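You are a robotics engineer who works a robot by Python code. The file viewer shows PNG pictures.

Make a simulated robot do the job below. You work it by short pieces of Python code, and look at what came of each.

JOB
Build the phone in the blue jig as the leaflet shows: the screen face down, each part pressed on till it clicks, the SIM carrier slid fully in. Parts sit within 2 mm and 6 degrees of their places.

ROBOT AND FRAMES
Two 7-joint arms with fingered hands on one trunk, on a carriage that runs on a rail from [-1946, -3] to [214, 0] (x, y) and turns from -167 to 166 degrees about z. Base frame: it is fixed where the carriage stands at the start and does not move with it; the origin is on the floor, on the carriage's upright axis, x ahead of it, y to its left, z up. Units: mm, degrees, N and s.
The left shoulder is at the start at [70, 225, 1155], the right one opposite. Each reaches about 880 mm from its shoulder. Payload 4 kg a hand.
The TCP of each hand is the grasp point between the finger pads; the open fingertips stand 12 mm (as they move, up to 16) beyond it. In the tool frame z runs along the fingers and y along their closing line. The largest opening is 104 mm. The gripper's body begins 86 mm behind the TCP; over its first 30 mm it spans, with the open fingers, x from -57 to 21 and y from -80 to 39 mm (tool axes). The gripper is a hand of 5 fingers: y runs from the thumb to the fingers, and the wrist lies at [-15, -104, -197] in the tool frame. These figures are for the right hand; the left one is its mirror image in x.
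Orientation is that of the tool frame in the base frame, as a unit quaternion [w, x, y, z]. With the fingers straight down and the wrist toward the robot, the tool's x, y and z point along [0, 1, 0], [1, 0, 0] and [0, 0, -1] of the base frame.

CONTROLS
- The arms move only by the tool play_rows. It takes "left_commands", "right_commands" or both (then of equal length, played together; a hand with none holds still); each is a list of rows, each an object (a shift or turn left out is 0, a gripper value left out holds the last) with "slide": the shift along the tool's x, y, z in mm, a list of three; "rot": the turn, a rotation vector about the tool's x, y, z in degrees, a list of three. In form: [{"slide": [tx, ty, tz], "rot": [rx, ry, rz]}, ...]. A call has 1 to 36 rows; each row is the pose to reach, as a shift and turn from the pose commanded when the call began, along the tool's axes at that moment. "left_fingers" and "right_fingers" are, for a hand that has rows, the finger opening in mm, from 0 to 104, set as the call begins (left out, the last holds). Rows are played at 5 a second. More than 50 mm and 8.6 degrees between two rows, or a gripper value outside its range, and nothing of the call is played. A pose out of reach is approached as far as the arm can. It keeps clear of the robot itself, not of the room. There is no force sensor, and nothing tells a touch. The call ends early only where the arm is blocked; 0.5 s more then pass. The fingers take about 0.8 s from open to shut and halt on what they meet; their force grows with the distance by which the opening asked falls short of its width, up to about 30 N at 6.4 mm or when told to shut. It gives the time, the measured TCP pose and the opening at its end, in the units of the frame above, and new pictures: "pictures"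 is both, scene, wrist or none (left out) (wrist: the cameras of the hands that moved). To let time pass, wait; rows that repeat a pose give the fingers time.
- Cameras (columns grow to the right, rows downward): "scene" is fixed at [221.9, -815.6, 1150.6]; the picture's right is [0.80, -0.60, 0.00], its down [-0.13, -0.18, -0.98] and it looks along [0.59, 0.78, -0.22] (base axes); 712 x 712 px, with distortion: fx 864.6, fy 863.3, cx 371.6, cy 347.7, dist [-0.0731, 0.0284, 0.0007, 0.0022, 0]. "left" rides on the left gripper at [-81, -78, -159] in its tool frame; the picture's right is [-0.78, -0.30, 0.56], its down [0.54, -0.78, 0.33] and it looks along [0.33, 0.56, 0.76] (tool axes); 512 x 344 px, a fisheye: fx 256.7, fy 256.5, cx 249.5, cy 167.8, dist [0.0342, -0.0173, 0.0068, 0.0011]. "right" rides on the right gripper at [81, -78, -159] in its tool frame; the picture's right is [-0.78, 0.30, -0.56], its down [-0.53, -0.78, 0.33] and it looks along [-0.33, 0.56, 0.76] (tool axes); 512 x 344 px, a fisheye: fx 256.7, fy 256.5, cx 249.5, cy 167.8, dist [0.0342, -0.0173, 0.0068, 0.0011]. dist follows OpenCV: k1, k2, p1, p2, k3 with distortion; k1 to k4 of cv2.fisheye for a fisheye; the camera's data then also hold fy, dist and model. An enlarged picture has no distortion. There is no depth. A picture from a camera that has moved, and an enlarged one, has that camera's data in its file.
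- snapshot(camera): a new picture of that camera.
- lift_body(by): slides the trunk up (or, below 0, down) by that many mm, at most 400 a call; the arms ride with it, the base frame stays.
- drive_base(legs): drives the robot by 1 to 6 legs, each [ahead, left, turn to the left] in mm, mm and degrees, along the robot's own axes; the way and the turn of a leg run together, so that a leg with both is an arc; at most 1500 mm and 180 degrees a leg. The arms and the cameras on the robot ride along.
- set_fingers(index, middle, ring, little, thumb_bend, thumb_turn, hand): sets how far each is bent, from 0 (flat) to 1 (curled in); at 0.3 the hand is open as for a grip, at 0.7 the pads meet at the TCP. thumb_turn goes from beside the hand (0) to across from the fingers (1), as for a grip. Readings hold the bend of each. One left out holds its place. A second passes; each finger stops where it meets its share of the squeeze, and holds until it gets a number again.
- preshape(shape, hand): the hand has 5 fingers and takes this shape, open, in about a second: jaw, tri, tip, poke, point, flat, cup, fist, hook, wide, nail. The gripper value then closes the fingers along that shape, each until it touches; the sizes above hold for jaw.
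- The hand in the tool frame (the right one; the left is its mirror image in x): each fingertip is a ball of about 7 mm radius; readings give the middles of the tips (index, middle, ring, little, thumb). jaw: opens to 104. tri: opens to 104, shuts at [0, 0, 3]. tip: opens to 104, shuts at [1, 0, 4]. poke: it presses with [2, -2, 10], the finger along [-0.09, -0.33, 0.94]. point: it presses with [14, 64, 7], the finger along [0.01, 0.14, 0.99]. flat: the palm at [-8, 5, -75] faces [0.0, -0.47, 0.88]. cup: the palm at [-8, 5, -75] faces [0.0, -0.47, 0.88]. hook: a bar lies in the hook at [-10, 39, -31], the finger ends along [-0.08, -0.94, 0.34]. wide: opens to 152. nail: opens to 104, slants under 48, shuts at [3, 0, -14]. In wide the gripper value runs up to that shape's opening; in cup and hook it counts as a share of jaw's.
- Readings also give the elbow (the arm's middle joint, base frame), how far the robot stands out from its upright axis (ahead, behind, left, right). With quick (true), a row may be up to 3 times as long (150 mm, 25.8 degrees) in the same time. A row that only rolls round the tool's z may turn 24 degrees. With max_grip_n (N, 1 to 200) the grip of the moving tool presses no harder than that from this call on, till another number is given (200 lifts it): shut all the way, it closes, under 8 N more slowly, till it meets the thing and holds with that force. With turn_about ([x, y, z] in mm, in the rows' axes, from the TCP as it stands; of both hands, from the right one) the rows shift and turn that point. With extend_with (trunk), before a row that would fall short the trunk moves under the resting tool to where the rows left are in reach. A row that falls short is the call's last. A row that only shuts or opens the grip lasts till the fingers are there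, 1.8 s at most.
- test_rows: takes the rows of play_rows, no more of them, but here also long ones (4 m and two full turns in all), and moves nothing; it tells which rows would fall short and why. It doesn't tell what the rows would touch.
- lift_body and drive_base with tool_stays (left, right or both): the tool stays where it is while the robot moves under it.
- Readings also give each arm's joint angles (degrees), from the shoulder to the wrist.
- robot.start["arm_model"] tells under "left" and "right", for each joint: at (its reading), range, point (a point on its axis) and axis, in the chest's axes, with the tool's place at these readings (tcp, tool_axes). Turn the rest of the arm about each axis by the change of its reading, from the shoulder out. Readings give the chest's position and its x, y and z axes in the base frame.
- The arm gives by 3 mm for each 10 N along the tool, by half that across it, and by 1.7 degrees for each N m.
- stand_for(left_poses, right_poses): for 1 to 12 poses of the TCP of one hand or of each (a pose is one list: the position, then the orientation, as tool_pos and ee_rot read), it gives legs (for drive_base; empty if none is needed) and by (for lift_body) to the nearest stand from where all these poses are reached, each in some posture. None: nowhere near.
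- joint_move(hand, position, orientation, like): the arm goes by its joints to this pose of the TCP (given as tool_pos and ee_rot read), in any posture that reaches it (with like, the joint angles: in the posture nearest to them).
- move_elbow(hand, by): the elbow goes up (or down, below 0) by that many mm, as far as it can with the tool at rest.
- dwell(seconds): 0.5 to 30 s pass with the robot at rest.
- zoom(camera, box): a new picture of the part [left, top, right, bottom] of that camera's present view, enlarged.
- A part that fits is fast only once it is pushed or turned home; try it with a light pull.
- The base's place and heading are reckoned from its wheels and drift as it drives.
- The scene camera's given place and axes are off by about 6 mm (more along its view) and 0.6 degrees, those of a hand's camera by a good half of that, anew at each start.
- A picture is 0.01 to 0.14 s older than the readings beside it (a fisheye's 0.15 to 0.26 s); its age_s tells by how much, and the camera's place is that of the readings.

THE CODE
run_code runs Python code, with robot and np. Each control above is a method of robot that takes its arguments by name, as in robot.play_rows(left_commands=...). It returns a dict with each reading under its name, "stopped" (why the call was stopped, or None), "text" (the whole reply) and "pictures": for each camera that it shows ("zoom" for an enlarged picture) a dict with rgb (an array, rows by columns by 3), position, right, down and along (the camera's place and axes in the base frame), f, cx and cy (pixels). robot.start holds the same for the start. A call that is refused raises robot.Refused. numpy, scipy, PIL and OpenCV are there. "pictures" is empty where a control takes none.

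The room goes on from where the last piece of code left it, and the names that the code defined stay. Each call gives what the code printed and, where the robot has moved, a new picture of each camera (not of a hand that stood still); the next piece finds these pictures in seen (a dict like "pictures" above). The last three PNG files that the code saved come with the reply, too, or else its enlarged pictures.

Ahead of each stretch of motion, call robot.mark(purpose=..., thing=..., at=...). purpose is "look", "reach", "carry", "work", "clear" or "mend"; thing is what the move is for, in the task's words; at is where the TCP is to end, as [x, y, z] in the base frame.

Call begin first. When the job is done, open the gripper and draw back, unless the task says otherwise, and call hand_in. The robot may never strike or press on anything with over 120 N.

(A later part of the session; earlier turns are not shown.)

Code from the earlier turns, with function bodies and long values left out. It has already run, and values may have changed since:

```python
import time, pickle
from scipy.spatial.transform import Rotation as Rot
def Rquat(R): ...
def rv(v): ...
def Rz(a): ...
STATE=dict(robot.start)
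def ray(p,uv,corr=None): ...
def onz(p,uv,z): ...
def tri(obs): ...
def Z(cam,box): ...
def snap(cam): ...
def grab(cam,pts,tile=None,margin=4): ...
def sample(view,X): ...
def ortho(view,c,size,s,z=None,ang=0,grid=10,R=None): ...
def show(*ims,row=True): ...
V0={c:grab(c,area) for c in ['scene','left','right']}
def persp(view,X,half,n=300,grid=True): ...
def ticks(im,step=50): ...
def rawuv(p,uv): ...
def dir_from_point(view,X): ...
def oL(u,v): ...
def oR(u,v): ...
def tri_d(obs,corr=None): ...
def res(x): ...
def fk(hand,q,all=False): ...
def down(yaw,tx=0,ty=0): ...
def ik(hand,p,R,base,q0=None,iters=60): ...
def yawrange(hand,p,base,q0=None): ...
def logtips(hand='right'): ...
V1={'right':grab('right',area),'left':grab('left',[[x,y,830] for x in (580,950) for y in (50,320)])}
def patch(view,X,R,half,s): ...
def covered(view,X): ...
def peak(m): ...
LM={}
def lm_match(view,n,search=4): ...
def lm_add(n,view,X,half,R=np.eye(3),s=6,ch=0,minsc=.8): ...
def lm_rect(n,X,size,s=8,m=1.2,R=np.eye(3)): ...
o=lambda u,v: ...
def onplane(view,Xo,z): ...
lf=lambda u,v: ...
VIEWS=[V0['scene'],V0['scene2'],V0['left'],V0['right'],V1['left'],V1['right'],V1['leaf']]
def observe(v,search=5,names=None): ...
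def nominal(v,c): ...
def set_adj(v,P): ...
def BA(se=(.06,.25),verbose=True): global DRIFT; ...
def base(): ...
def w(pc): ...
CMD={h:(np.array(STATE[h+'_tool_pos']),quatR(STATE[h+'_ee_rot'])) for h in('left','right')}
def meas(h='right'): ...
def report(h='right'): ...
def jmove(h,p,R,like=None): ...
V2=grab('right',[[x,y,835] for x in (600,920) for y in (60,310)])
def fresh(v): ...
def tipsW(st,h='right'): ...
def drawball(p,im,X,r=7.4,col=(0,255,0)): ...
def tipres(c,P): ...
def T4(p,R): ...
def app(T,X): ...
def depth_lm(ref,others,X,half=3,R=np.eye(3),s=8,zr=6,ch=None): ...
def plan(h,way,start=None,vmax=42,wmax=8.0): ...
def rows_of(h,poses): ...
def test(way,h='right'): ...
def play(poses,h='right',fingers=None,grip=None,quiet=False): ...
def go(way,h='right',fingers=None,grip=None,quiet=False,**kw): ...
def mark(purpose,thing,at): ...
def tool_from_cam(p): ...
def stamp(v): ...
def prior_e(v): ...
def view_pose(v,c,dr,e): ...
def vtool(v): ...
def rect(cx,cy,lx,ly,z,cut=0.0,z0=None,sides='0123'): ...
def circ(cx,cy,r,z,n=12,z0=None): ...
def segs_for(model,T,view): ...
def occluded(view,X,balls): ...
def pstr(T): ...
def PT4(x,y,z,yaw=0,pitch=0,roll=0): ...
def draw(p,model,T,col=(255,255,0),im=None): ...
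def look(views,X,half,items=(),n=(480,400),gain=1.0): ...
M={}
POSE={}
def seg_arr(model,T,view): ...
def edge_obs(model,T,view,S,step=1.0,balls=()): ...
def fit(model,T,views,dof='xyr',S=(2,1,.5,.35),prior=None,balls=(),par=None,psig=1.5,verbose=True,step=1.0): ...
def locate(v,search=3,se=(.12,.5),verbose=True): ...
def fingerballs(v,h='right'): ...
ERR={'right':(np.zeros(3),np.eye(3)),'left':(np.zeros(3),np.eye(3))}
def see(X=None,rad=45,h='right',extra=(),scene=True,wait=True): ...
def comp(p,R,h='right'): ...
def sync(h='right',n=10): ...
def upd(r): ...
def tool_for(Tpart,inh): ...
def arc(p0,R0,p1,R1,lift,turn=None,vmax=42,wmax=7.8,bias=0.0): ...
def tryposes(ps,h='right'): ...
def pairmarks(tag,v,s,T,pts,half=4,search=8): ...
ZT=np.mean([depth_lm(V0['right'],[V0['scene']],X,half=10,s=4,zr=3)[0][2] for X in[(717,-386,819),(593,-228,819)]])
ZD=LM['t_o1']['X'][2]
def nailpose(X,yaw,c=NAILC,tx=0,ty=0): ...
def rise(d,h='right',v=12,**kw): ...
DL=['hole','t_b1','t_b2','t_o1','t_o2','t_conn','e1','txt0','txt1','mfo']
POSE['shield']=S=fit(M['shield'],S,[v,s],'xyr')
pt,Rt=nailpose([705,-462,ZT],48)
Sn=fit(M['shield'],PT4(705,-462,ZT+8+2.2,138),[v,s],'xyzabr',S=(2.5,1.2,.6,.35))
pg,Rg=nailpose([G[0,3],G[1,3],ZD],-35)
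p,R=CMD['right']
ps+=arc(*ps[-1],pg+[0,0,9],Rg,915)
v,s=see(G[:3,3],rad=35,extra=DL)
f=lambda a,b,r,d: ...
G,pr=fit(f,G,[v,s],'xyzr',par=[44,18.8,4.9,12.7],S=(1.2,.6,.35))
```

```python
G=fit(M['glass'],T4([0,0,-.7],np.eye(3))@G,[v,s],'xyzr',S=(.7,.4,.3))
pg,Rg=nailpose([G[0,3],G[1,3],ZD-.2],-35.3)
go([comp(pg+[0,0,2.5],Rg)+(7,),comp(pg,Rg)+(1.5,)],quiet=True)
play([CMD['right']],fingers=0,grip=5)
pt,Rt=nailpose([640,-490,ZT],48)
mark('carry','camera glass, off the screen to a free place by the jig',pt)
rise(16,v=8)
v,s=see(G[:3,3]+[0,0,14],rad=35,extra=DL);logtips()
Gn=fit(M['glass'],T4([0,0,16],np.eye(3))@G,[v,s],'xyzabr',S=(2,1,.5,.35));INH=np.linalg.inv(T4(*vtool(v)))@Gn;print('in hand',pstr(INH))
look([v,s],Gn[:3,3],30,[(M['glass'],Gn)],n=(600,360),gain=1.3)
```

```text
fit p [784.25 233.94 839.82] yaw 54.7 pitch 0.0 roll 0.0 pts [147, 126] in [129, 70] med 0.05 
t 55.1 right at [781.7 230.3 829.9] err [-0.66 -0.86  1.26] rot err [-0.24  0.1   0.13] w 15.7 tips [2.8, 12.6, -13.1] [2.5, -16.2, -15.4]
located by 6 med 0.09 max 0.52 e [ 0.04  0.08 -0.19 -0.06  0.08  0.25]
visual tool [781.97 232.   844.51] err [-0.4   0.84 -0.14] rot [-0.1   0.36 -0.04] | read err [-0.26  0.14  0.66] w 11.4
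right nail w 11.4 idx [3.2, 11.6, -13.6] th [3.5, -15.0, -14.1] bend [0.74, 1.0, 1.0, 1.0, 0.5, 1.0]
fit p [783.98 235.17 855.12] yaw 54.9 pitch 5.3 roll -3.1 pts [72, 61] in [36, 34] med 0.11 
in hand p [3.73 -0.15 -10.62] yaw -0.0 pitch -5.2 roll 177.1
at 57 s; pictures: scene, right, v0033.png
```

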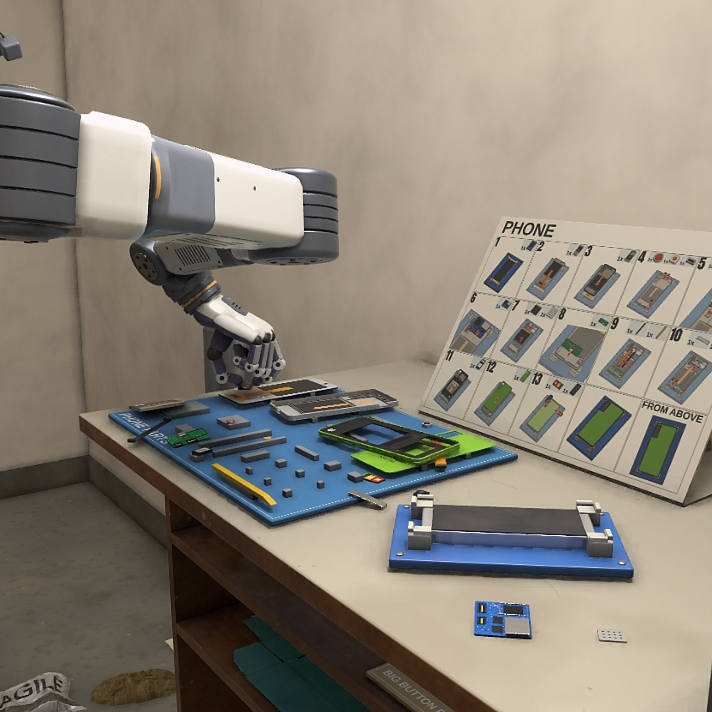

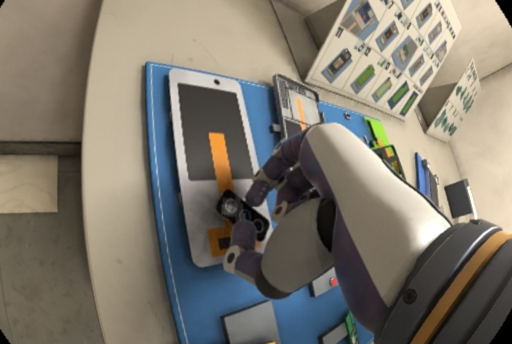

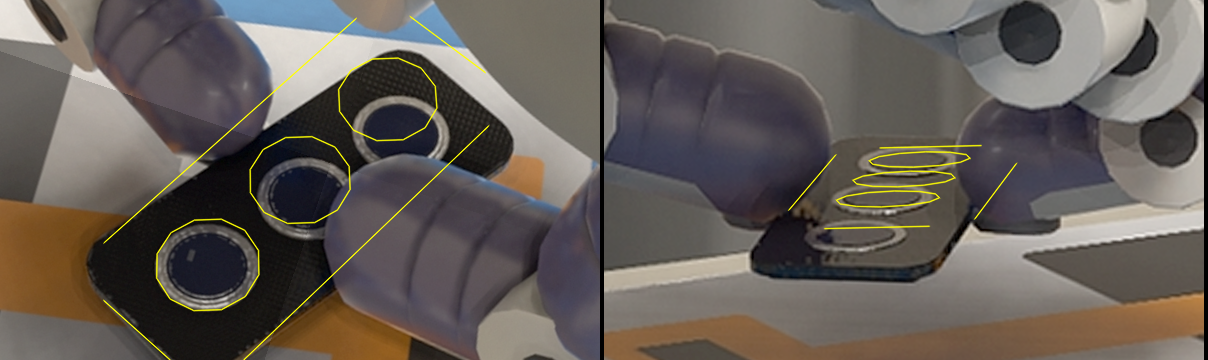

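```python
def score(model,T,views,balls=()):
    n=0
    for v in views:
        K,F,Mm,N=edge_obs(model,T,v,.3,1.0,balls);A,Bq=seg_arr(model,T,v);e=((app(T,A[K]+(Bq-A)[K]*F)-Mm)*N).sum(1);n+=np.exp(-(e/.12)**2/2).sum()
    return n
def fitm(model,T,views,dof='xyzabr',sd=(1.2,1.2,1.2,4,4,5),n=14,S=(1.6,.8,.4),seed=0,step=1.0):
    rng=np.random.default_rng(seed);best=[];m=np.array([c in dof for c in 'xyzabr'])
    for i in range(n):
        d=rng.normal(size=6)*sd*m*(i>0);T1=fit(model,T@T4(d[:3],rv(d[3:])),views,dof,S,verbose=False,step=step);best.append((score(model,T1,views),T1))
    best.sort(key=lambda b:-b[0]);print('scores',[round(b[0]) for b in best[:5]]);return fit(model,best[0][1],views,dof,(.4,.3),step=step)
t0=time.time();Gn=fitm(M['glass'],PT4(784,234,853.5,62),[v,s]);print(time.time()-t0);INH=np.linalg.inv(T4(*vtool(v)))@Gn;print('in hand',pstr(INH))
look([v,s],Gn[:3,3],30,[(M['glass'],Gn)],n=(600,360),gain=1.3)
```

```text
scores [153, 107, 99, 93, 89]
fit p [783.09 236.09 853.27] yaw 49.8 pitch -2.0 roll -3.9 pts [115, 86] in [96, 47] med 0.06 
7.307605266571045
in hand p [3.97 -1.41 -8.78] yaw 5.1 pitch 2.2 roll 176.3
at 57 s; pictures: v0034.png
```

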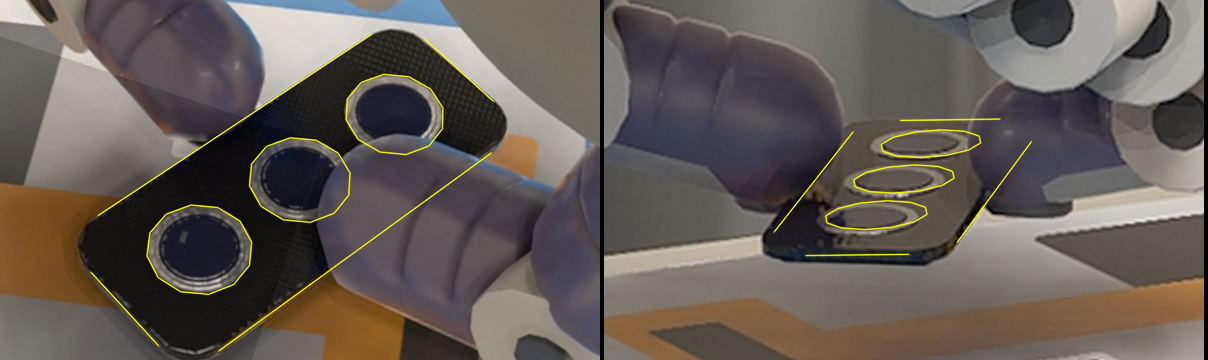

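```python
for n in LM:
    if n[:2]=='t_' or n=='hole': LM[n]['gone']=True
pt,Rt=tool_for(PT4(645,-490,ZT+2.4,138),INH);ERR['right']=(np.array([0,0,.8]),np.eye(3));pt,Rt=comp(pt,Rt)
ps=arc(*CMD['right'],pt+[0,0,7],Rt,905);assert tryposes(ps);play(ps)
lm_add('tb1',V0['right'],onplane(V0['right'],(717,-386,818),ZT),5,minsc=.75)
v,s=see(np.array([645,-490,828]),rad=30,extra=['s2','s3','tb1','LF','LA']);logtips()
Gn=fit(M['glass'],T4(*vtool(v))@INH,[v,s],'xyzabr',S=(1.6,.8,.4));print('in hand',pstr(np.linalg.inv(T4(*vtool(v)))@Gn))
look([v,s],Gn[:3,3],30,[(M['glass'],Gn)],n=(600,360),gain=1.3)
```

```text
right hand would fall short: row 11 (row 11: joint 4 at its end (1 is at the shoulder); short by 42.0 mm and 5.0 degrees; another posture of the arm reaches the last pose; with extend_with the robot looks for a place from which the rows are in reach)
Traceback (most recent call last):
  File "code52", line 5, in <module>
    ps=arc(*CMD['right'],pt+[0,0,7],Rt,905);assert tryposes(ps);play(ps)
                                                   ~~~~~~~~^^^^
AssertionError
at 57 s; pictures: scene
```

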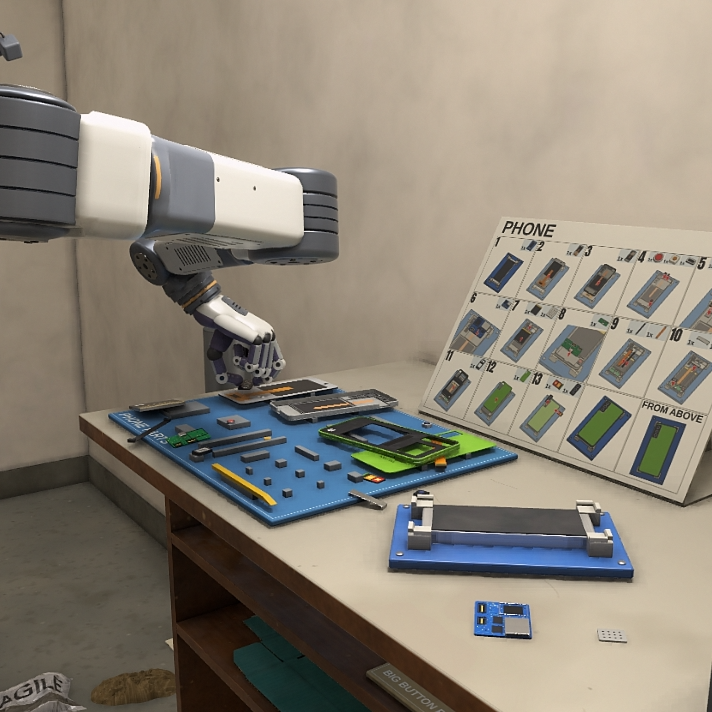

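```python
def arc(p0,R0,p1,R1,lift,turn=None,vmax=42,wmax=7.8,bow=(0,0)):
    """one flowing path from p0 to p1 that rises to height lift; bow: sideways bulge (x,y) at mid way"""
    p0=np.array(p0,float);p1=np.array(p1,float);s=np.linspace(0,1,400)
    c1=np.r_[p0[:2],p0[2]+(lift-p0[2])*1.33];c2=np.r_[p1[:2],p1[2]+(lift-p1[2])*1.33];u=s*s*(3-2*s)
    Pp=((1-s)**3)[:,None]*p0+(3*s*(1-s)**2)[:,None]*c1+(3*s*s*(1-s))[:,None]*c2+(s**3)[:,None]*p1+(4*u*(1-u))[:,None]*np.r_[bow,0]
    if turn is None:
        turn=(np.degrees(np.arctan2(R1[1,1],R1[0,1])-np.arctan2(R0[1,1],R0[0,1]))+180)%360-180
    rest=Rot.from_matrix(R0.T@Rz(-turn)@R1).as_rotvec()
    ang=(abs(turn)+np.degrees(np.linalg.norm(rest))*.5 if abs(turn)>np.degrees(np.linalg.norm(rest)) else abs(turn)*.5+np.degrees(np.linalg.norm(rest)))*1.02
    cost=np.maximum(np.linalg.norm(np.diff(Pp,axis=0),axis=1)/vmax,np.diff(u)*ang/wmax);cum=np.r_[0,np.cumsum(cost)]
    n=int(np.ceil(cum[-1]+1));st=np.r_[.5,np.ones(max(n-2,0)),.5] if n>1 else np.ones(1);tt=np.cumsum(st)/st.sum()*cum[-1];out=[]
    for t in tt:
        k=np.interp(t,cum,s);uu=k*k*(3-2*k);out.append((np.array([np.interp(k,s,Pp[:,i]) for i in range(3)]),Rz(turn*uu)@R0@Rot.from_rotvec(rest*uu).as_matrix()))
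    return out
def travel(p1,R1,lift,h='right',first=0,last=(),turn=None,fingers=None,grip=None,v0=8,bows=(0,25,50,75),**kw):
    """rise by first, arc to p1, then the waypoints in last; bows outward if the elbow needs it"""
    p,R=CMD[h]
    for b in bows:
        ps=plan(h,[(p+[0,0,first],R,v0)]) if first else []
        ps+=arc(*(ps[-1] if ps else CMD[h]),p1,R1,lift,turn,bow=(b,0),**kw)
        if last: ps+=plan(h,last,start=ps[-1])
        if tryposes(ps,h): return play(ps,h,fingers,grip)
    raise RuntimeError('no path')
travel(pt+[0,0,7],Rt,905,bows=(50,75))
lm_add('tb1',V0['right'],onplane(V0['right'],(717,-386,818),ZT),5,minsc=.75)
v,s=see(np.array([645,-490,828]),rad=30,extra=['s2','s3','tb1','LF','LA']);logtips()
Gn=fit(M['glass'],T4(*vtool(v))@INH,[v,s],'xyzabr',S=(1.6,.8,.4));print('in hand',pstr(np.linalg.inv(T4(*vtool(v)))@Gn))
look([v,s],Gn[:3,3],30,[(M['glass'],Gn)],n=(600,360),gain=1.3)
```

```text
t 61.1 right at [ 651.9 -492.5  820.2] err [ 3.01 -0.6   1.22] rot err [-0.05  0.2   0.09] w 0.0 tips [5.1, 5.4, -13.2] [1.7, -8.0, -14.9]
located by 4 med 0.06 max 0.10 e [ 0.1   0.03  0.02 -0.88 -1.85 -1.86]
visual tool [ 650.25 -494.6   818.24] err [ 1.36 -2.71 -0.74] rot [-0.05  0.24  0.09] | read err [ 3.01 -0.6   1.32] w 0.0
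right nail w 0.0 idx [3.7, 3.9, -13.8] th [1.5, -6.2, -15.7] bend [0.76, 0.95, 0.97, 0.98, 0.5, 1.0]
fit p [644.93 -492.06 828.10] yaw 130.2 pitch 4.9 roll -0.4 pts [16, 49] in [9, 26] med 0.12 
in hand p [5.49 -1.84 -9.91] yaw 13.3 pitch -2.4 roll 176.0
at 62 s; pictures: scene, right, v0035.png
```

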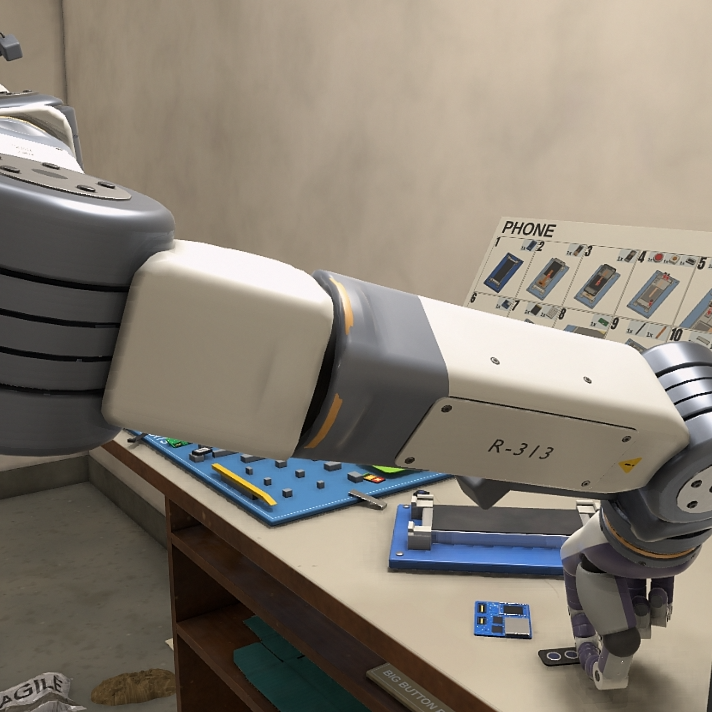

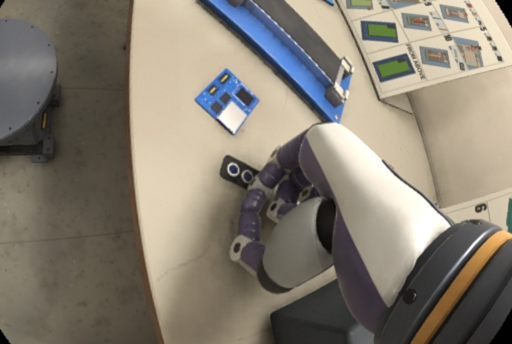

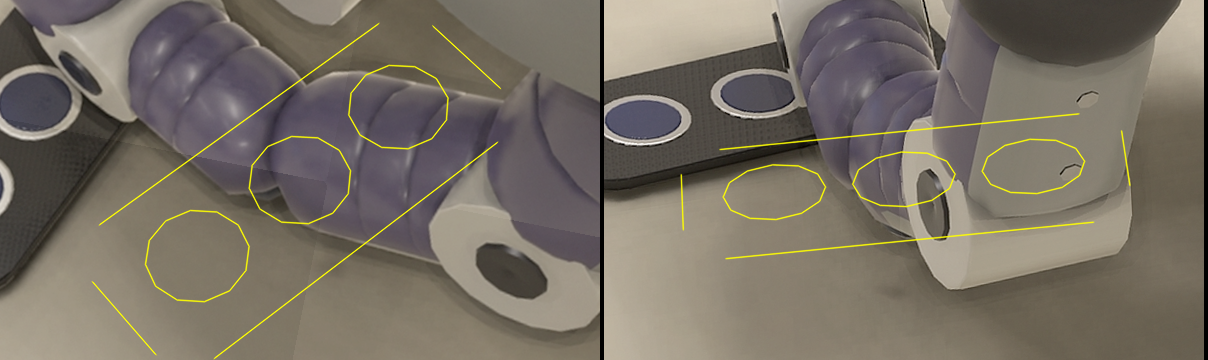

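```python
VG=v
s2=fresh(grab('scene',[[x,y,822] for x in(620,690) for y in(-490,-430)]))
v2=locate(stamp(grab('right',[[x,y,822] for x in(610,870) for y in(-490,-200)])));VJ=v2;print(list(v2['obs']))
show(ortho(v2,(665,-440,ZT+2.4),(130,110),5))
# jig model
JC=np.mean([LM[n]['X'] for n in('s1','s2','s3','s4')],0);d=(LM['s3']['X']+LM['s4']['X']-LM['s1']['X']-LM['s2']['X']);JA=np.degrees(np.arctan2(d[1],d[0]));print(JC,JA,np.linalg.norm(d)/2,np.linalg.norm(LM['s1']['X']-LM['s2']['X']))
vj=[V0['right'],V0['scene'],V1['right'],v2]
f=lambda a,b:rect(0,0,a,b,0,3)
Jp,pr=fit(f,PT4(JC[0],JC[1],844,JA),[V0['right'],V0['scene'],v2],'xyzr',par=[129,62],S=(2,1,.5,.3))
show(ortho(V0['right'],Jp[:3,3],(100,190),5,ang=JA,z=Jp[2,3]),ortho(v2,Jp[:3,3],(100,190),5,ang=JA,z=Jp[2,3]))
```

```text
located by 2 med 0.12 max 0.13 e [-0.    0.26 -0.11 -0.09 -0.52 -0.44]
['LF', 'LA']
[ 751.61 -304.92  831.63] -41.85650436160743 185.9618720975679 104.44345791409962
fit p [751.29 -305.07 844.60] yaw -41.8 pitch 0.0 roll 0.0 pts [221, 356, 9] in [185, 351, 2] med 0.03 [133.62  59.88]
at 62 s; pictures: v0036.png, v0037.png
```

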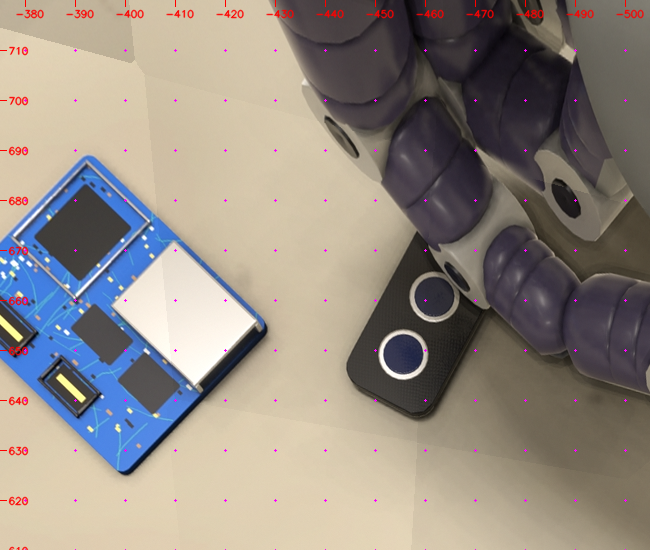

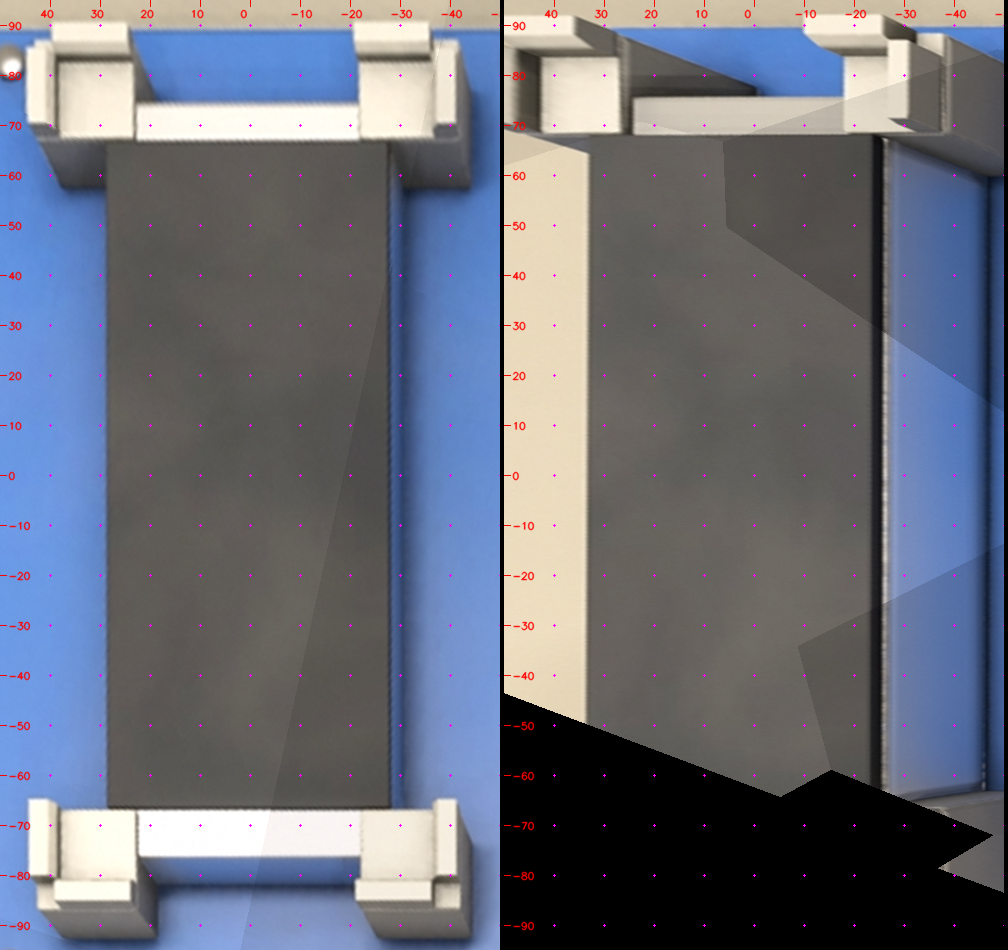

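```python
f=lambda a,b:rect(0,0,a,b,0,3)
Jp,pr=fit(f,PT4(751.4,-305,845.5,JA),[V0['right'],V0['scene'],V1['right']],'xyzr',par=[133.6,56.5],S=(.8,.5,.3));M['pad']=f(*pr)
f=lambda a,b:rect(0,0,a,b,0,7,z0=-2.3)
D,pr=fit(f,PT4(835.3,236,ZD,0),[V2,V1['left'],V0['left'],V1['right']],'xyr',par=[163.5,74],S=(1.5,.8,.4,.3));M['disp']=f(*pr)
a=persp(V0['scene'],app(Jp,[-76,-30,0]),18,(460,330));b=persp(V0['scene'],app(Jp,[76,30,0]),18,(460,330));c=persp(V0['right'],app(Jp,[-76,30,0]),18,(460,330))
for q in(a,b,c): draw(q,M['pad'],Jp);draw(q,M['disp'],Jp@PT4(0,0,2.3),(0,255,0))
show(a['rgb'],b['rgb'],c['rgb'])
mark('reach','screen',(835,236,836))
travel((835,236,880),down(90),925,first=14,fingers=None)
r=upd(robot.preshape(shape='tri',hand='right'));print(STATE['right_fingertips'],STATE['right_grip_width'])
```

```text
fit p [751.24 -304.73 845.13] yaw -41.8 pitch 0.0 roll 0.0 pts [350, 354, 239] in [336, 303, 212] med 0.02 [133.59  56.86]
fit p [835.59 236.64 836.65] yaw 0.0 pitch 0.0 roll 0.0 pts [325, 355, 382, 317] in [276, 214, 323, 206] med 0.06 [162.41  74.18]
t 66.6 right at [837.1 235.6 882.3] err [ 2.1 -0.4  2.3] rot err [-0.11  0.11 -0.11] w 0.0 tips [3.7, 3.9, -13.8] [1.5, -6.2, -15.7]
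[[8.5, 52.9, 4.6], [-10.5, 55.8, 3.3], [-25.2, -8.5, -56.8], [-35.7, -8.1, -63.5], [1.5, -57.3, 2.2]] 96.0
at 68 s; pictures: scene, right, v0038.png
```

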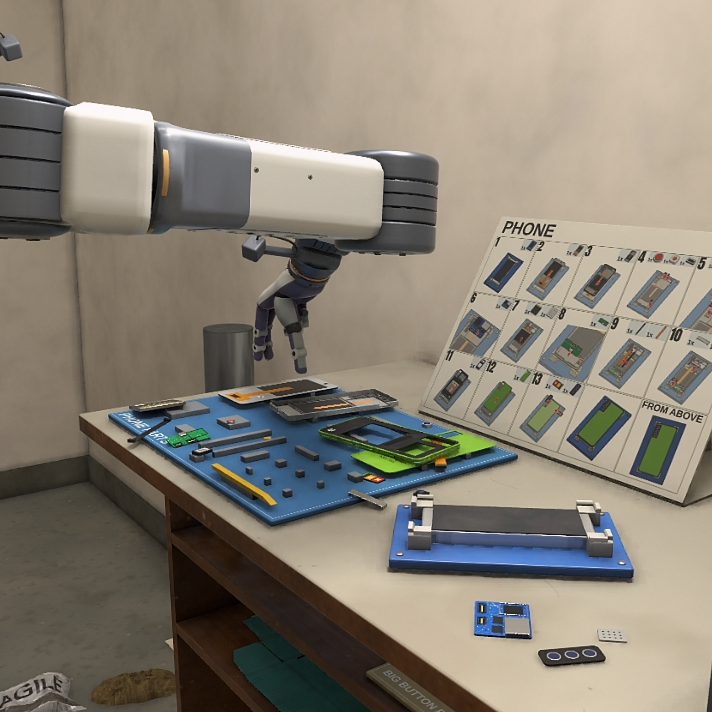

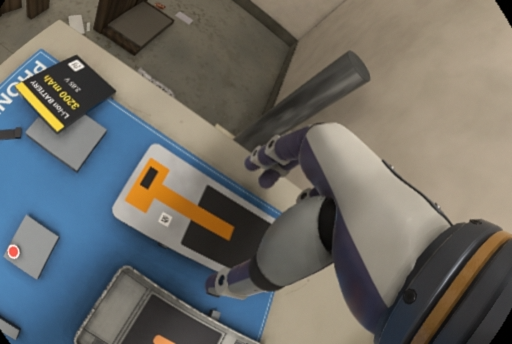

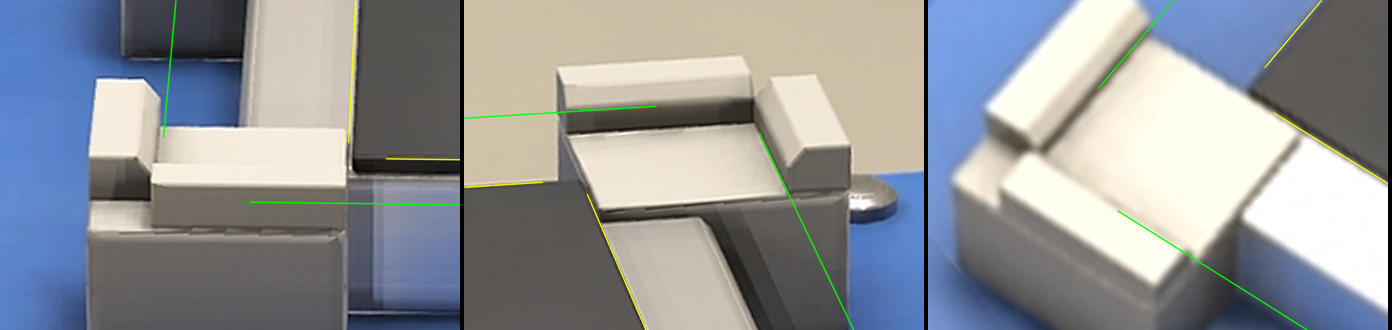

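```python
v,s=see((835,236,840),rad=75,extra=['e1','txt0','txt1','nl','mfo'],scene=False);VIEWS.append(v);VD=v
sd=fresh(grab('scene',[[x,y,838] for x in(750,920) for y in(195,275)]))
D=fit(M['disp'],D,[v,sd],'xyr',S=(1.5,.8,.4,.3))
go([comp([D[0,3],D[1,3],856],down(90))+(12,)],fingers=84)
upd(robot.dwell(seconds=.5));print(STATE['right_fingertips'],STATE['right_grip_width'])
v,s=see((835,236,842),rad=55,extra=['e1','txt0','txt1','nl','mfo'],wait=False)
p,R=vtool(v);print([p+R@f for f in STATE['right_fingertips']])
look([v,s],D[:3,3]+[0,0,10],60,[(M['disp'],D)],n=(700,420),gain=1.2)
```

```text
located by 3 med 0.01 max 0.02 e [-0.02 -0.05  0.03  0.18 -0.15 -0.19]
visual tool [837.61 234.44 881.61] err [ 2.61 -1.56  1.61] rot [-0.23 -0.19 -0.18] | read err [ 2.3 -0.6  2.4] w 97.3
fit p [834.46 237.02 836.65] yaw -0.3 pitch 0.0 roll 0.0 pts [213, 389] in [110, 242] med 0.09 
t 73.5 right at [832.1 238.2 854.7] err [ 0.25 -0.38  0.31] rot err [-0.11  0.15  0.05] w 87.1 tips [8.4, 50.5, 5.0] [-0.4, -46.5, 4.0]
[[9.3, 49.5, 4.0], [-9.0, 49.7, 3.9], [-25.3, -6.6, -55.4], [-35.2, -8.1, -61.2], [0.3, -50.5, 3.0]] 84.0
located by 3 med 0.06 max 0.07 e [-0.04 -0.01  0.03  0.76 -0.57 -0.04]
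visual tool [832.88 237.89 854.22] err [ 1.03 -0.69 -0.18] rot [-0.15  0.05  0.18] | read err [ 0.15 -0.48  0.31] w 84.0
[array([823.26, 287.34, 850.33]), array([841.56, 287.65, 850.35]), array([858.46, 231.37, 909.5 ]), array([868.39, 229.92, 915.25]), array([832.87, 187.4 , 851.15])]
at 74 s; pictures: scene, right, v0039.png
```

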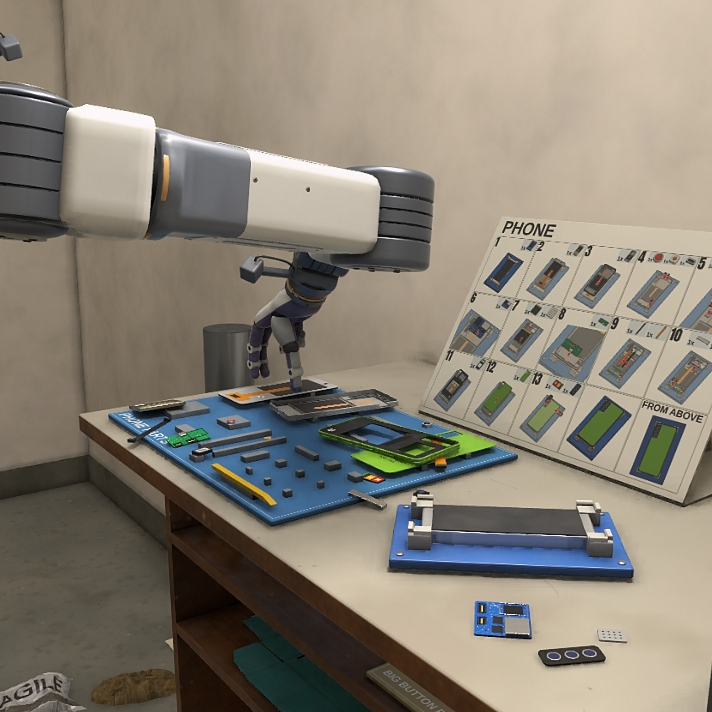

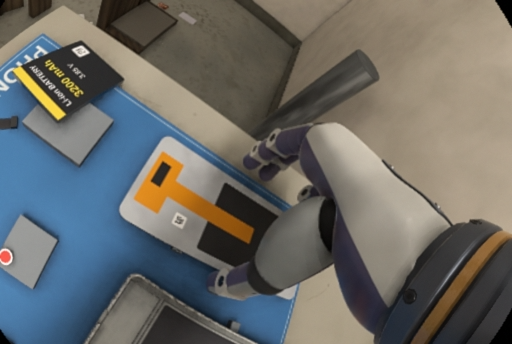

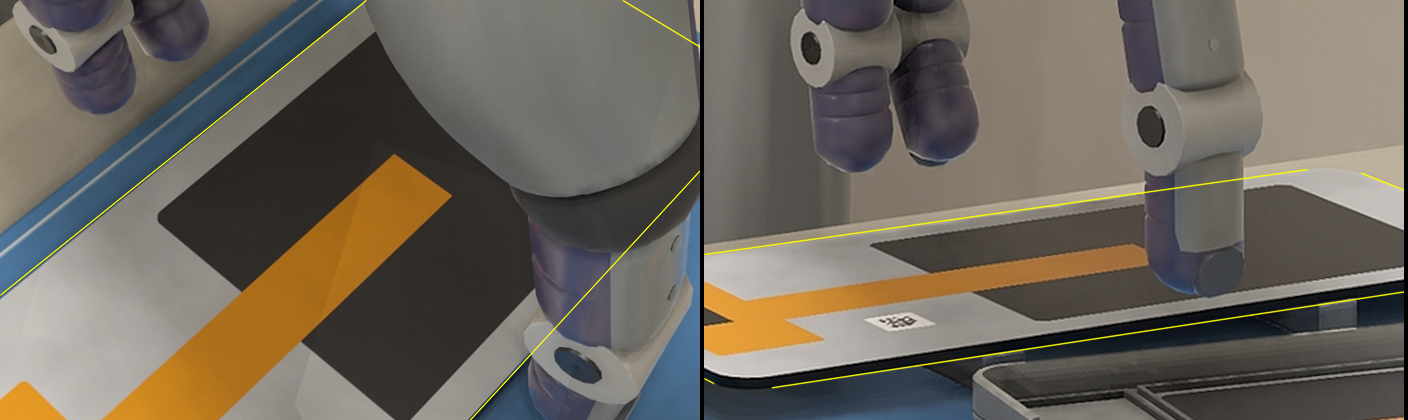

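```python
D=fit(M['disp'],D,[v,sd,VD],'xyr',S=(.8,.4,.3))
pg=np.array([D[0,3],D[1,3],840.2]);Rg=down(90+Rot.from_matrix(D[:3,:3]).as_euler('ZYX',degrees=True)[0])
go([comp(pg+[0,0,3],Rg)+(8,),comp(pg,Rg)+(3,)],quiet=True)
play([CMD['right']],fingers=0,grip=10);print(STATE['right_fingertips'])
mark('carry','screen, face down into the jig',(751,-305,851))
rise(20,v=7)
v,s=see((835,236,856),rad=70,extra=['e1','txt0','txt1','nl','mfo']);print(STATE['right_fingertips'])
s=fresh(grab('scene',[[x,y,856] for x in(750,920) for y in(195,275)]))
Dn=fit(M['disp'],T4([0,0,20],np.eye(3))@D,[v,s],'xyzabr',S=(2.5,1.2,.6,.35));INH=np.linalg.inv(T4(*vtool(v)))@Dn;print('in hand',pstr(INH))
look([v,s],Dn[:3,3],85,[(M['disp'],Dn)],n=(700,420),gain=1.2)
```

```text
fit p [833.98 237.01 836.65] yaw -0.3 pitch 0.0 roll 0.0 pts [241, 386, 272] in [116, 136, 166] med 0.13 
t 76.5 right at [833.3 236.9 841.2] err [ 0.35 -0.81  0.82] rot err [0.08 0.4  0.27] w 70.0 tips [8.1, 42.7, 4.0] [0.3, -43.6, 3.2]
[[8.1, 42.7, 4.0], [-8.9, 41.9, 4.7], [-25.0, -7.6, -60.5], [-35.9, -6.7, -67.7], [0.3, -43.6, 3.2]]
located by 3 med 0.06 max 0.07 e [-0.02 -0.02 -0.01  1.58  0.17 -0.08]
visual tool [833.83 237.16 859.56] err [ 0.88 -0.55 -0.82] rot [-0.04  0.3   0.31] | read err [-0.55 -0.41 -0.88] w 59.3
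[[7.8, 36.0, 4.0], [-9.0, 36.6, 3.9], [-25.1, -4.3, -65.6], [-37.2, -4.9, -70.7], [0.2, -37.8, 3.0]]
fit p [833.98 234.40 855.29] yaw -0.6 pitch -1.0 roll 1.1 pts [158, 255] in [111, 199] med 0.04 
in hand p [-0.18 -2.76 4.26] yaw -179.5 pitch 1.3 roll -179.0
at 78 s; pictures: scene, right, v0040.png
```

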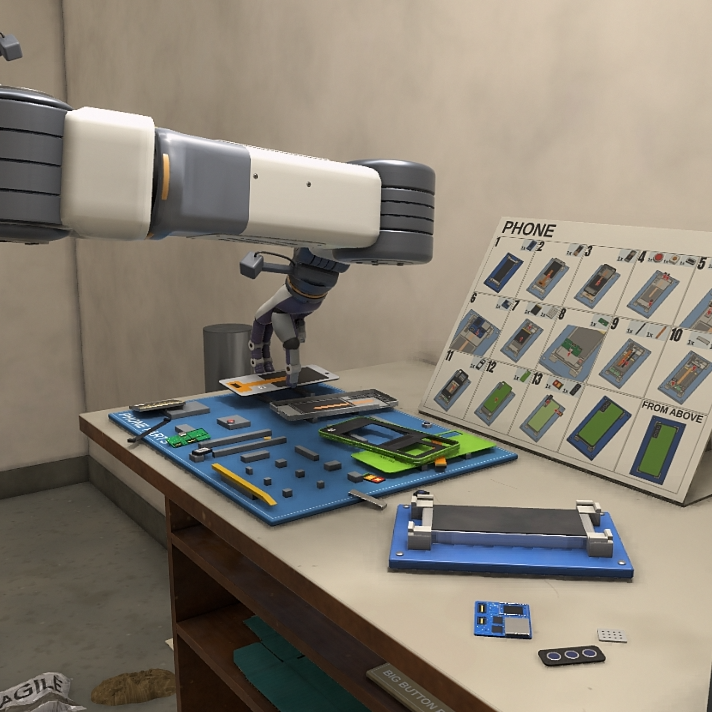

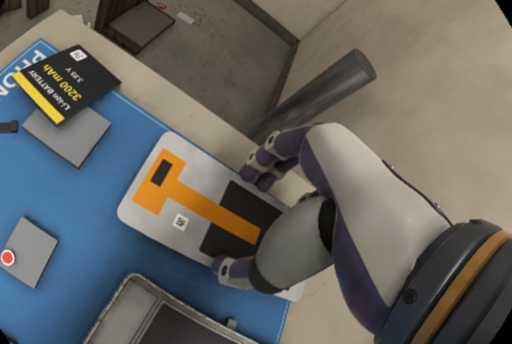

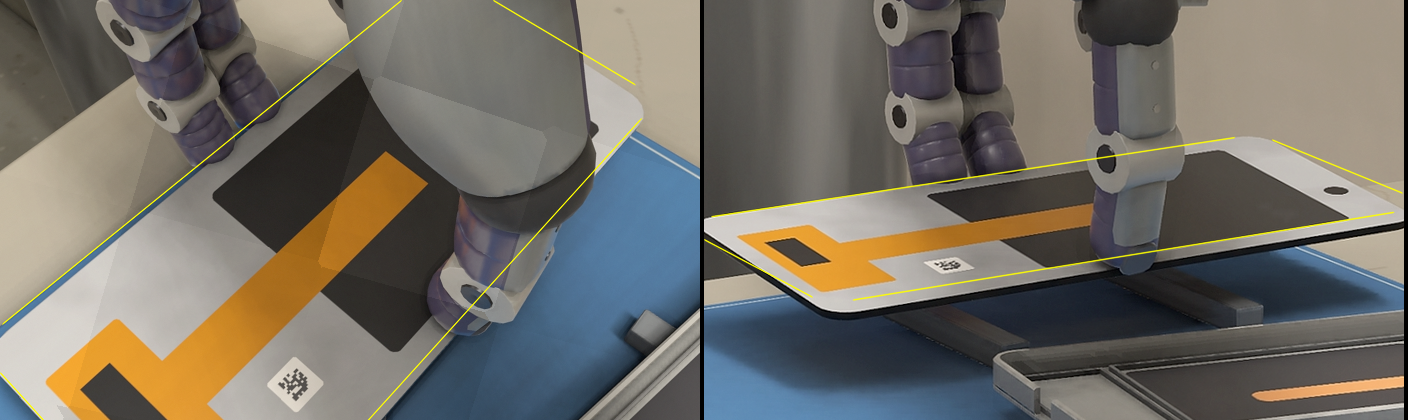

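```python
M['disp']=rect(0,0,162.4,74.2,0,7,z0=-2.3)
s['balls']=v['balls']
Dn=fitm(M['disp'],Dn@PT4(0,0,-2),[v,s],sd=(1,1,1.5,2,1,1),n=12,S=(2,1,.5),step=2);INH=np.linalg.inv(T4(*vtool(v)))@Dn;print('in hand',pstr(INH))
p,R=vtool(v);Tp=[p+R@f for f in STATE['right_fingertips']]
a=persp(s,Tp[4],16,(460,400));b=persp(v,Tp[4],16,(460,400));c=persp(v,(Tp[0]+Tp[1])/2,20,(460,400))
for q in(a,b,c):
    q['rgb']=(255*(q['rgb']/255.)**(1/1.5)).astype(np.uint8);draw(q,M['disp'],Dn)
    for i in(0,1,4): drawball(q,q['rgb'],Tp[i])
show(a['rgb'],b['rgb'],c['rgb'])
```

```text
scores [470, 469, 469, 468, 468]
fit p [833.95 233.13 854.22] yaw 0.1 pitch -0.8 roll 3.3 pts [127, 171] in [76, 145] med 0.04 
in hand p [-0.16 -4.03 5.33] yaw 179.7 pitch 1.1 roll -176.8
at 78 s; pictures: v0041.png
```

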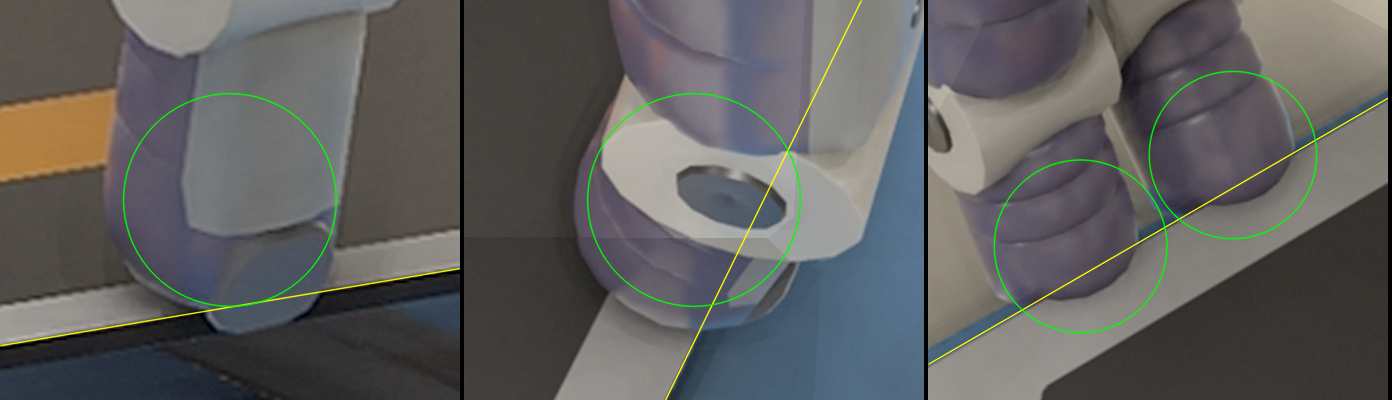

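```python
D0=PT4(835.59,236.64,ZD,0)
f=lambda bx,by,bl,bw,ox,oy,ow:rect(bx,by,bl,bw,0,2)+rect(ox-25,oy,50,ow,0,0.5,sides='013')
_,pr=fit(f,D0,[V2,V1['left'],V0['left']],'',par=[22,0,85.5,60,19.5,0,14],S=(1.5,.8,.4,.3));Fd=f(*pr)
M['dispF']=Fd+rect(0,0,162.4,74.2,0,7)
Dn=fitm(Fd,Dn@PT4(0,1,1),[v,s],sd=(1,1,1.5,2,1,1),n=8,S=(2,1,.5),step=1.5);INH=np.linalg.inv(T4(*vtool(v)))@Dn;print('in hand',pstr(INH))
print('edges in tool',app(INH,[[0,37.1,0],[0,-37.1,0]]))
a=persp(s,Tp[4],20,(460,400));b=persp(s,(Tp[0]+Tp[1])/2,22,(460,400));c=persp(v,(Tp[0]+Tp[1])/2,20,(460,400))
for q in(a,b,c):
    q['rgb']=(255*(q['rgb']/255.)**(1/1.5)).astype(np.uint8);draw(q,M['dispF'],Dn)
    for i in(0,1,4): drawball(q,q['rgb'],Tp[i])
show(a['rgb'],b['rgb'],c['rgb'])
```

```text
fit p [835.59 236.64 836.65] yaw 0.0 pitch 0.0 roll 0.0 pts [351, 347, 348] in [329, 331, 253] med 0.04 [22.58 -0.06 85.81 59.99 19.88 -0.1  14.29]
scores [498, 498, 498, 497, 496]
fit p [834.35 233.12 853.12] yaw 0.0 pitch -0.9 roll 5.1 pts [160, 196] in [144, 194] med 0.03 
in hand p [-0.56 -4.04 6.43] yaw 179.8 pitch 1.1 roll -175.0
edges in tool [[ -0.36  32.92   3.21]
 [ -0.76 -41.     9.65]]
at 78 s; pictures: v0042.png
```

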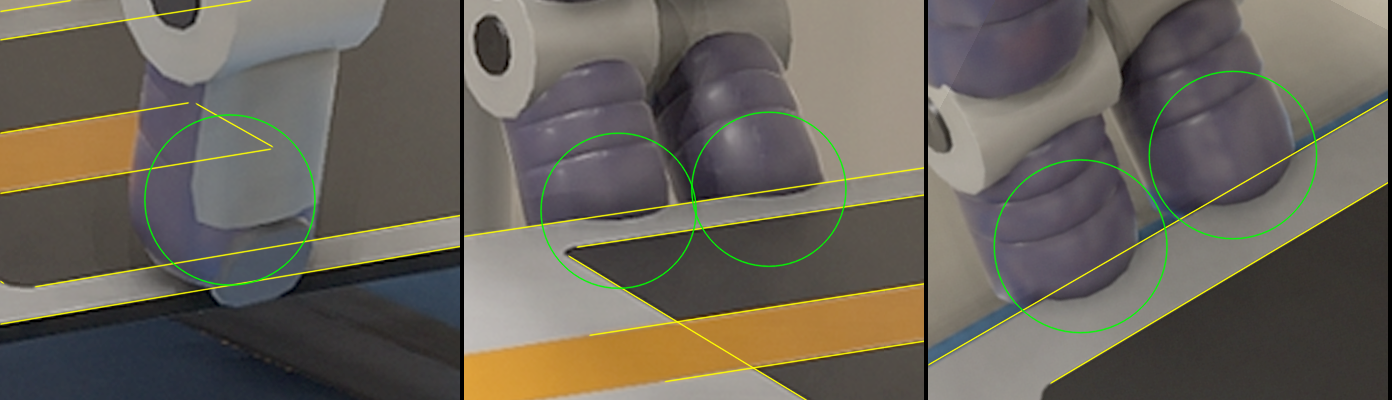

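```python
pt,Rt=tool_for(PT4(834.5,236,ZD+.2,0),INH);mark('mend','screen, grip anew',pt)
go([comp(pt+[0,0,4],Rt)+(7,),comp(pt,Rt)+(2,)]);print(STATE['right_fingertips'])
play([CMD['right']]*2,fingers=85)
v,s=see((835,236,838),rad=60,extra=['e1','txt0','txt1','nl','mfo']);print(STATE['right_fingertips'])
s=fresh(grab('scene',[[x,y,837] for x in(750,920) for y in(195,275)]))
D=fit(M['dispF'],PT4(834.5,236,ZD,0),[v,s],'xyzabr',S=(2,1,.5,.3))
p,R=vtool(v);print([p+R@f for f in STATE['right_fingertips']])
look([v,s],D[:3,3],60,[(M['dispF'],D)],n=(600,360),gain=1.2)
```

```text
t 79.2 right at [833.  240.7 843.6] err [-0.2  -0.44 -0.12] rot err [-0.1  -0.05 -0.09] w 59.3 tips [7.8, 36.0, 4.0] [0.2, -37.8, 3.0]
[[7.8, 36.0, 4.0], [-9.0, 36.6, 3.9], [-25.1, -4.3, -65.6], [-37.2, -4.9, -70.7], [0.2, -37.8, 3.0]]
t 80.7 right at [833.1 242.  843. ] err [-0.1   0.86 -0.72] rot err [ 0.01 -0.05 -0.09] w 84.4 tips [7.9, 49.4, 3.7] [0.5, -50.7, 3.0]
located by 2 med 0.01 max 0.01 e [-0.02 -0.05  0.07  0.5  -0.61 -0.19]
visual tool [834.46 241.19 842.47] err [ 1.26  0.06 -1.26] rot [-0.05 -0.14 -0.  ] | read err [-0.1   1.06 -0.72] w 84.4
[[7.9, 49.4, 3.7], [-9.0, 49.3, 3.9], [-25.5, -6.8, -54.5], [-36.4, -8.1, -62.9], [0.5, -50.7, 3.0]]
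fit p [835.19 235.42 836.58] yaw -0.3 pitch -0.0 roll 0.1 pts [488, 700] in [442, 659] med 0.03 
[array([827.01, 290.17, 834.57]), array([843.9 , 289.87, 834.18]), array([860.59, 238.88, 897.05]), array([871.59, 238.2 , 905.4 ]), array([833.42, 190.43, 843.9 ])]
at 81 s; pictures: scene, right, v0043.png
```

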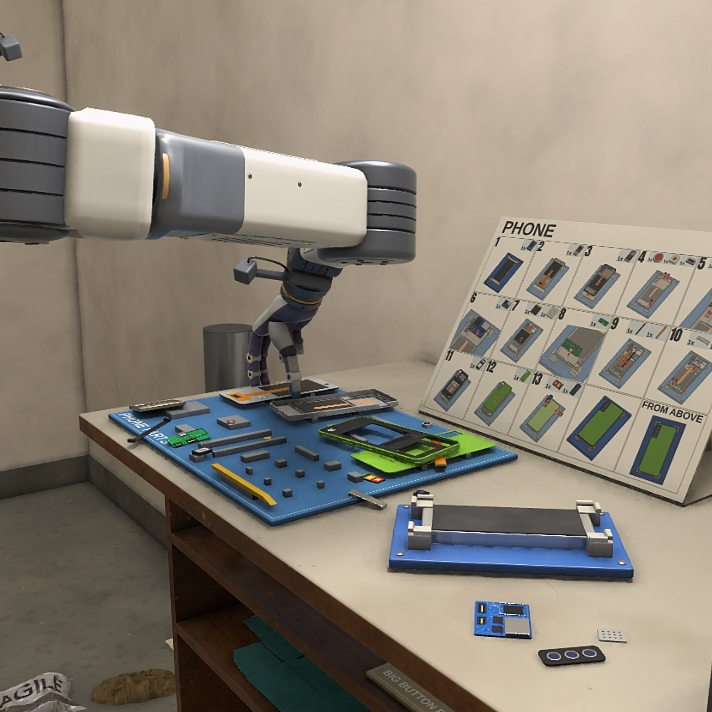

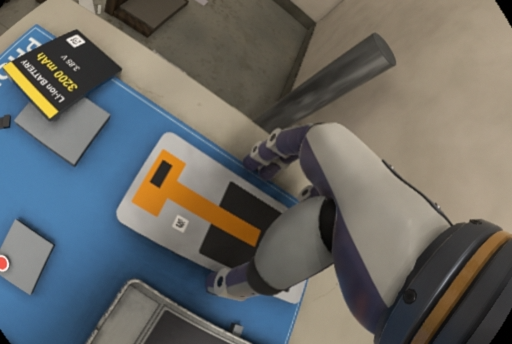

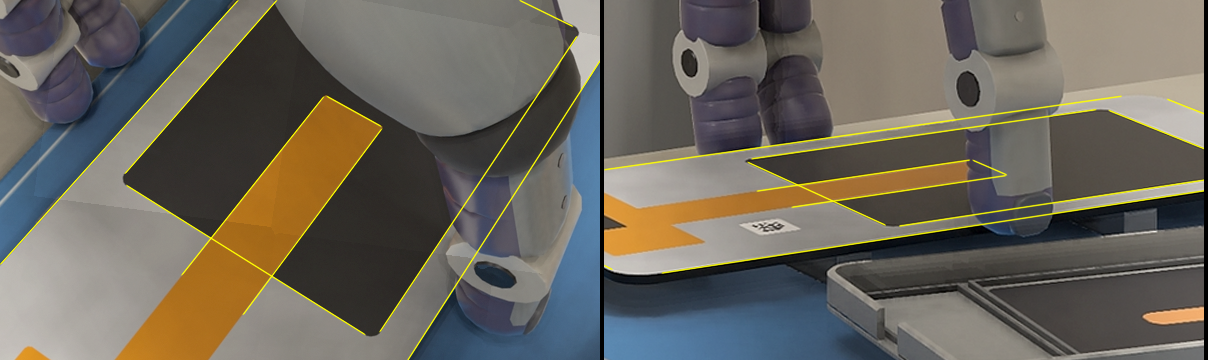

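```python
pg=np.array([D[0,3],D[1,3]+.5,838.4]);Rg=down(89.7)
go([comp(pg+[0,0,2],Rg)+(4,),comp(pg,Rg)+(2,)],wmax=3)
play([CMD['right']],fingers=0,grip=5);print(STATE['right_fingertips'])
v,s=see((835,236,838),rad=60,extra=['e1','txt0','txt1','nl','mfo']);print(STATE['right_fingertips'])
s=fresh(grab('scene',[[x,y,837] for x in(790,900) for y in(195,275)]))
D=fit(M['dispF'],D,[v,s],'xyzabr',S=(2,1,.5,.3));INH=np.linalg.inv(T4(*vtool(v)))@D;print('edges in tool',app(INH,[[0,37.1,0],[0,-37.1,0]]))
look([v,s],D[:3,3],60,[(M['dispF'],D)],n=(600,360),gain=1.2)
```

```text
t 82.4 right at [831.9 236.9 838.2] err [-2.03  1.04 -1.46] rot err [-0.05 -0.03 -0.16] w 85.4 tips [7.9, 49.4, 3.7] [0.5, -50.7, 3.0]
t 83.7 right at [832.  236.5 838.6] err [-1.93  0.64 -1.06] rot err [-0.28 -0.03 -0.05] w 77.2 tips [6.9, 43.5, 4.6] [0.0, -42.2, 3.3]
[[6.9, 43.5, 4.6], [-8.6, 52.9, 3.1], [-24.3, -6.8, -59.9], [-36.4, -8.2, -65.7], [0.0, -42.2, 3.3]]
located by 2 med 0.03 max 0.03 e [ 0.01 -0.03 -0.05  1.46  0.07 -0.13]
visual tool [834.57 236.26 838.61] err [ 0.65  0.4  -1.05] rot [-0.26 -0.1  -0.13] | read err [-1.93  0.54 -1.16] w 75.5
[[6.9, 43.5, 4.6], [-8.6, 52.9, 3.1], [-23.4, -7.5, -62.6], [-35.6, -5.7, -68.6], [0.0, -42.2, 3.3]]
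fit p [834.95 237.75 836.77] yaw 1.0 pitch -0.1 roll 0.2 pts [511, 698] in [324, 581] med 0.05 
edges in tool [[  0.55  38.59   1.57]
 [ -1.29 -35.59   2.1 ]]
at 84 s; pictures: scene, right, v0044.png
```

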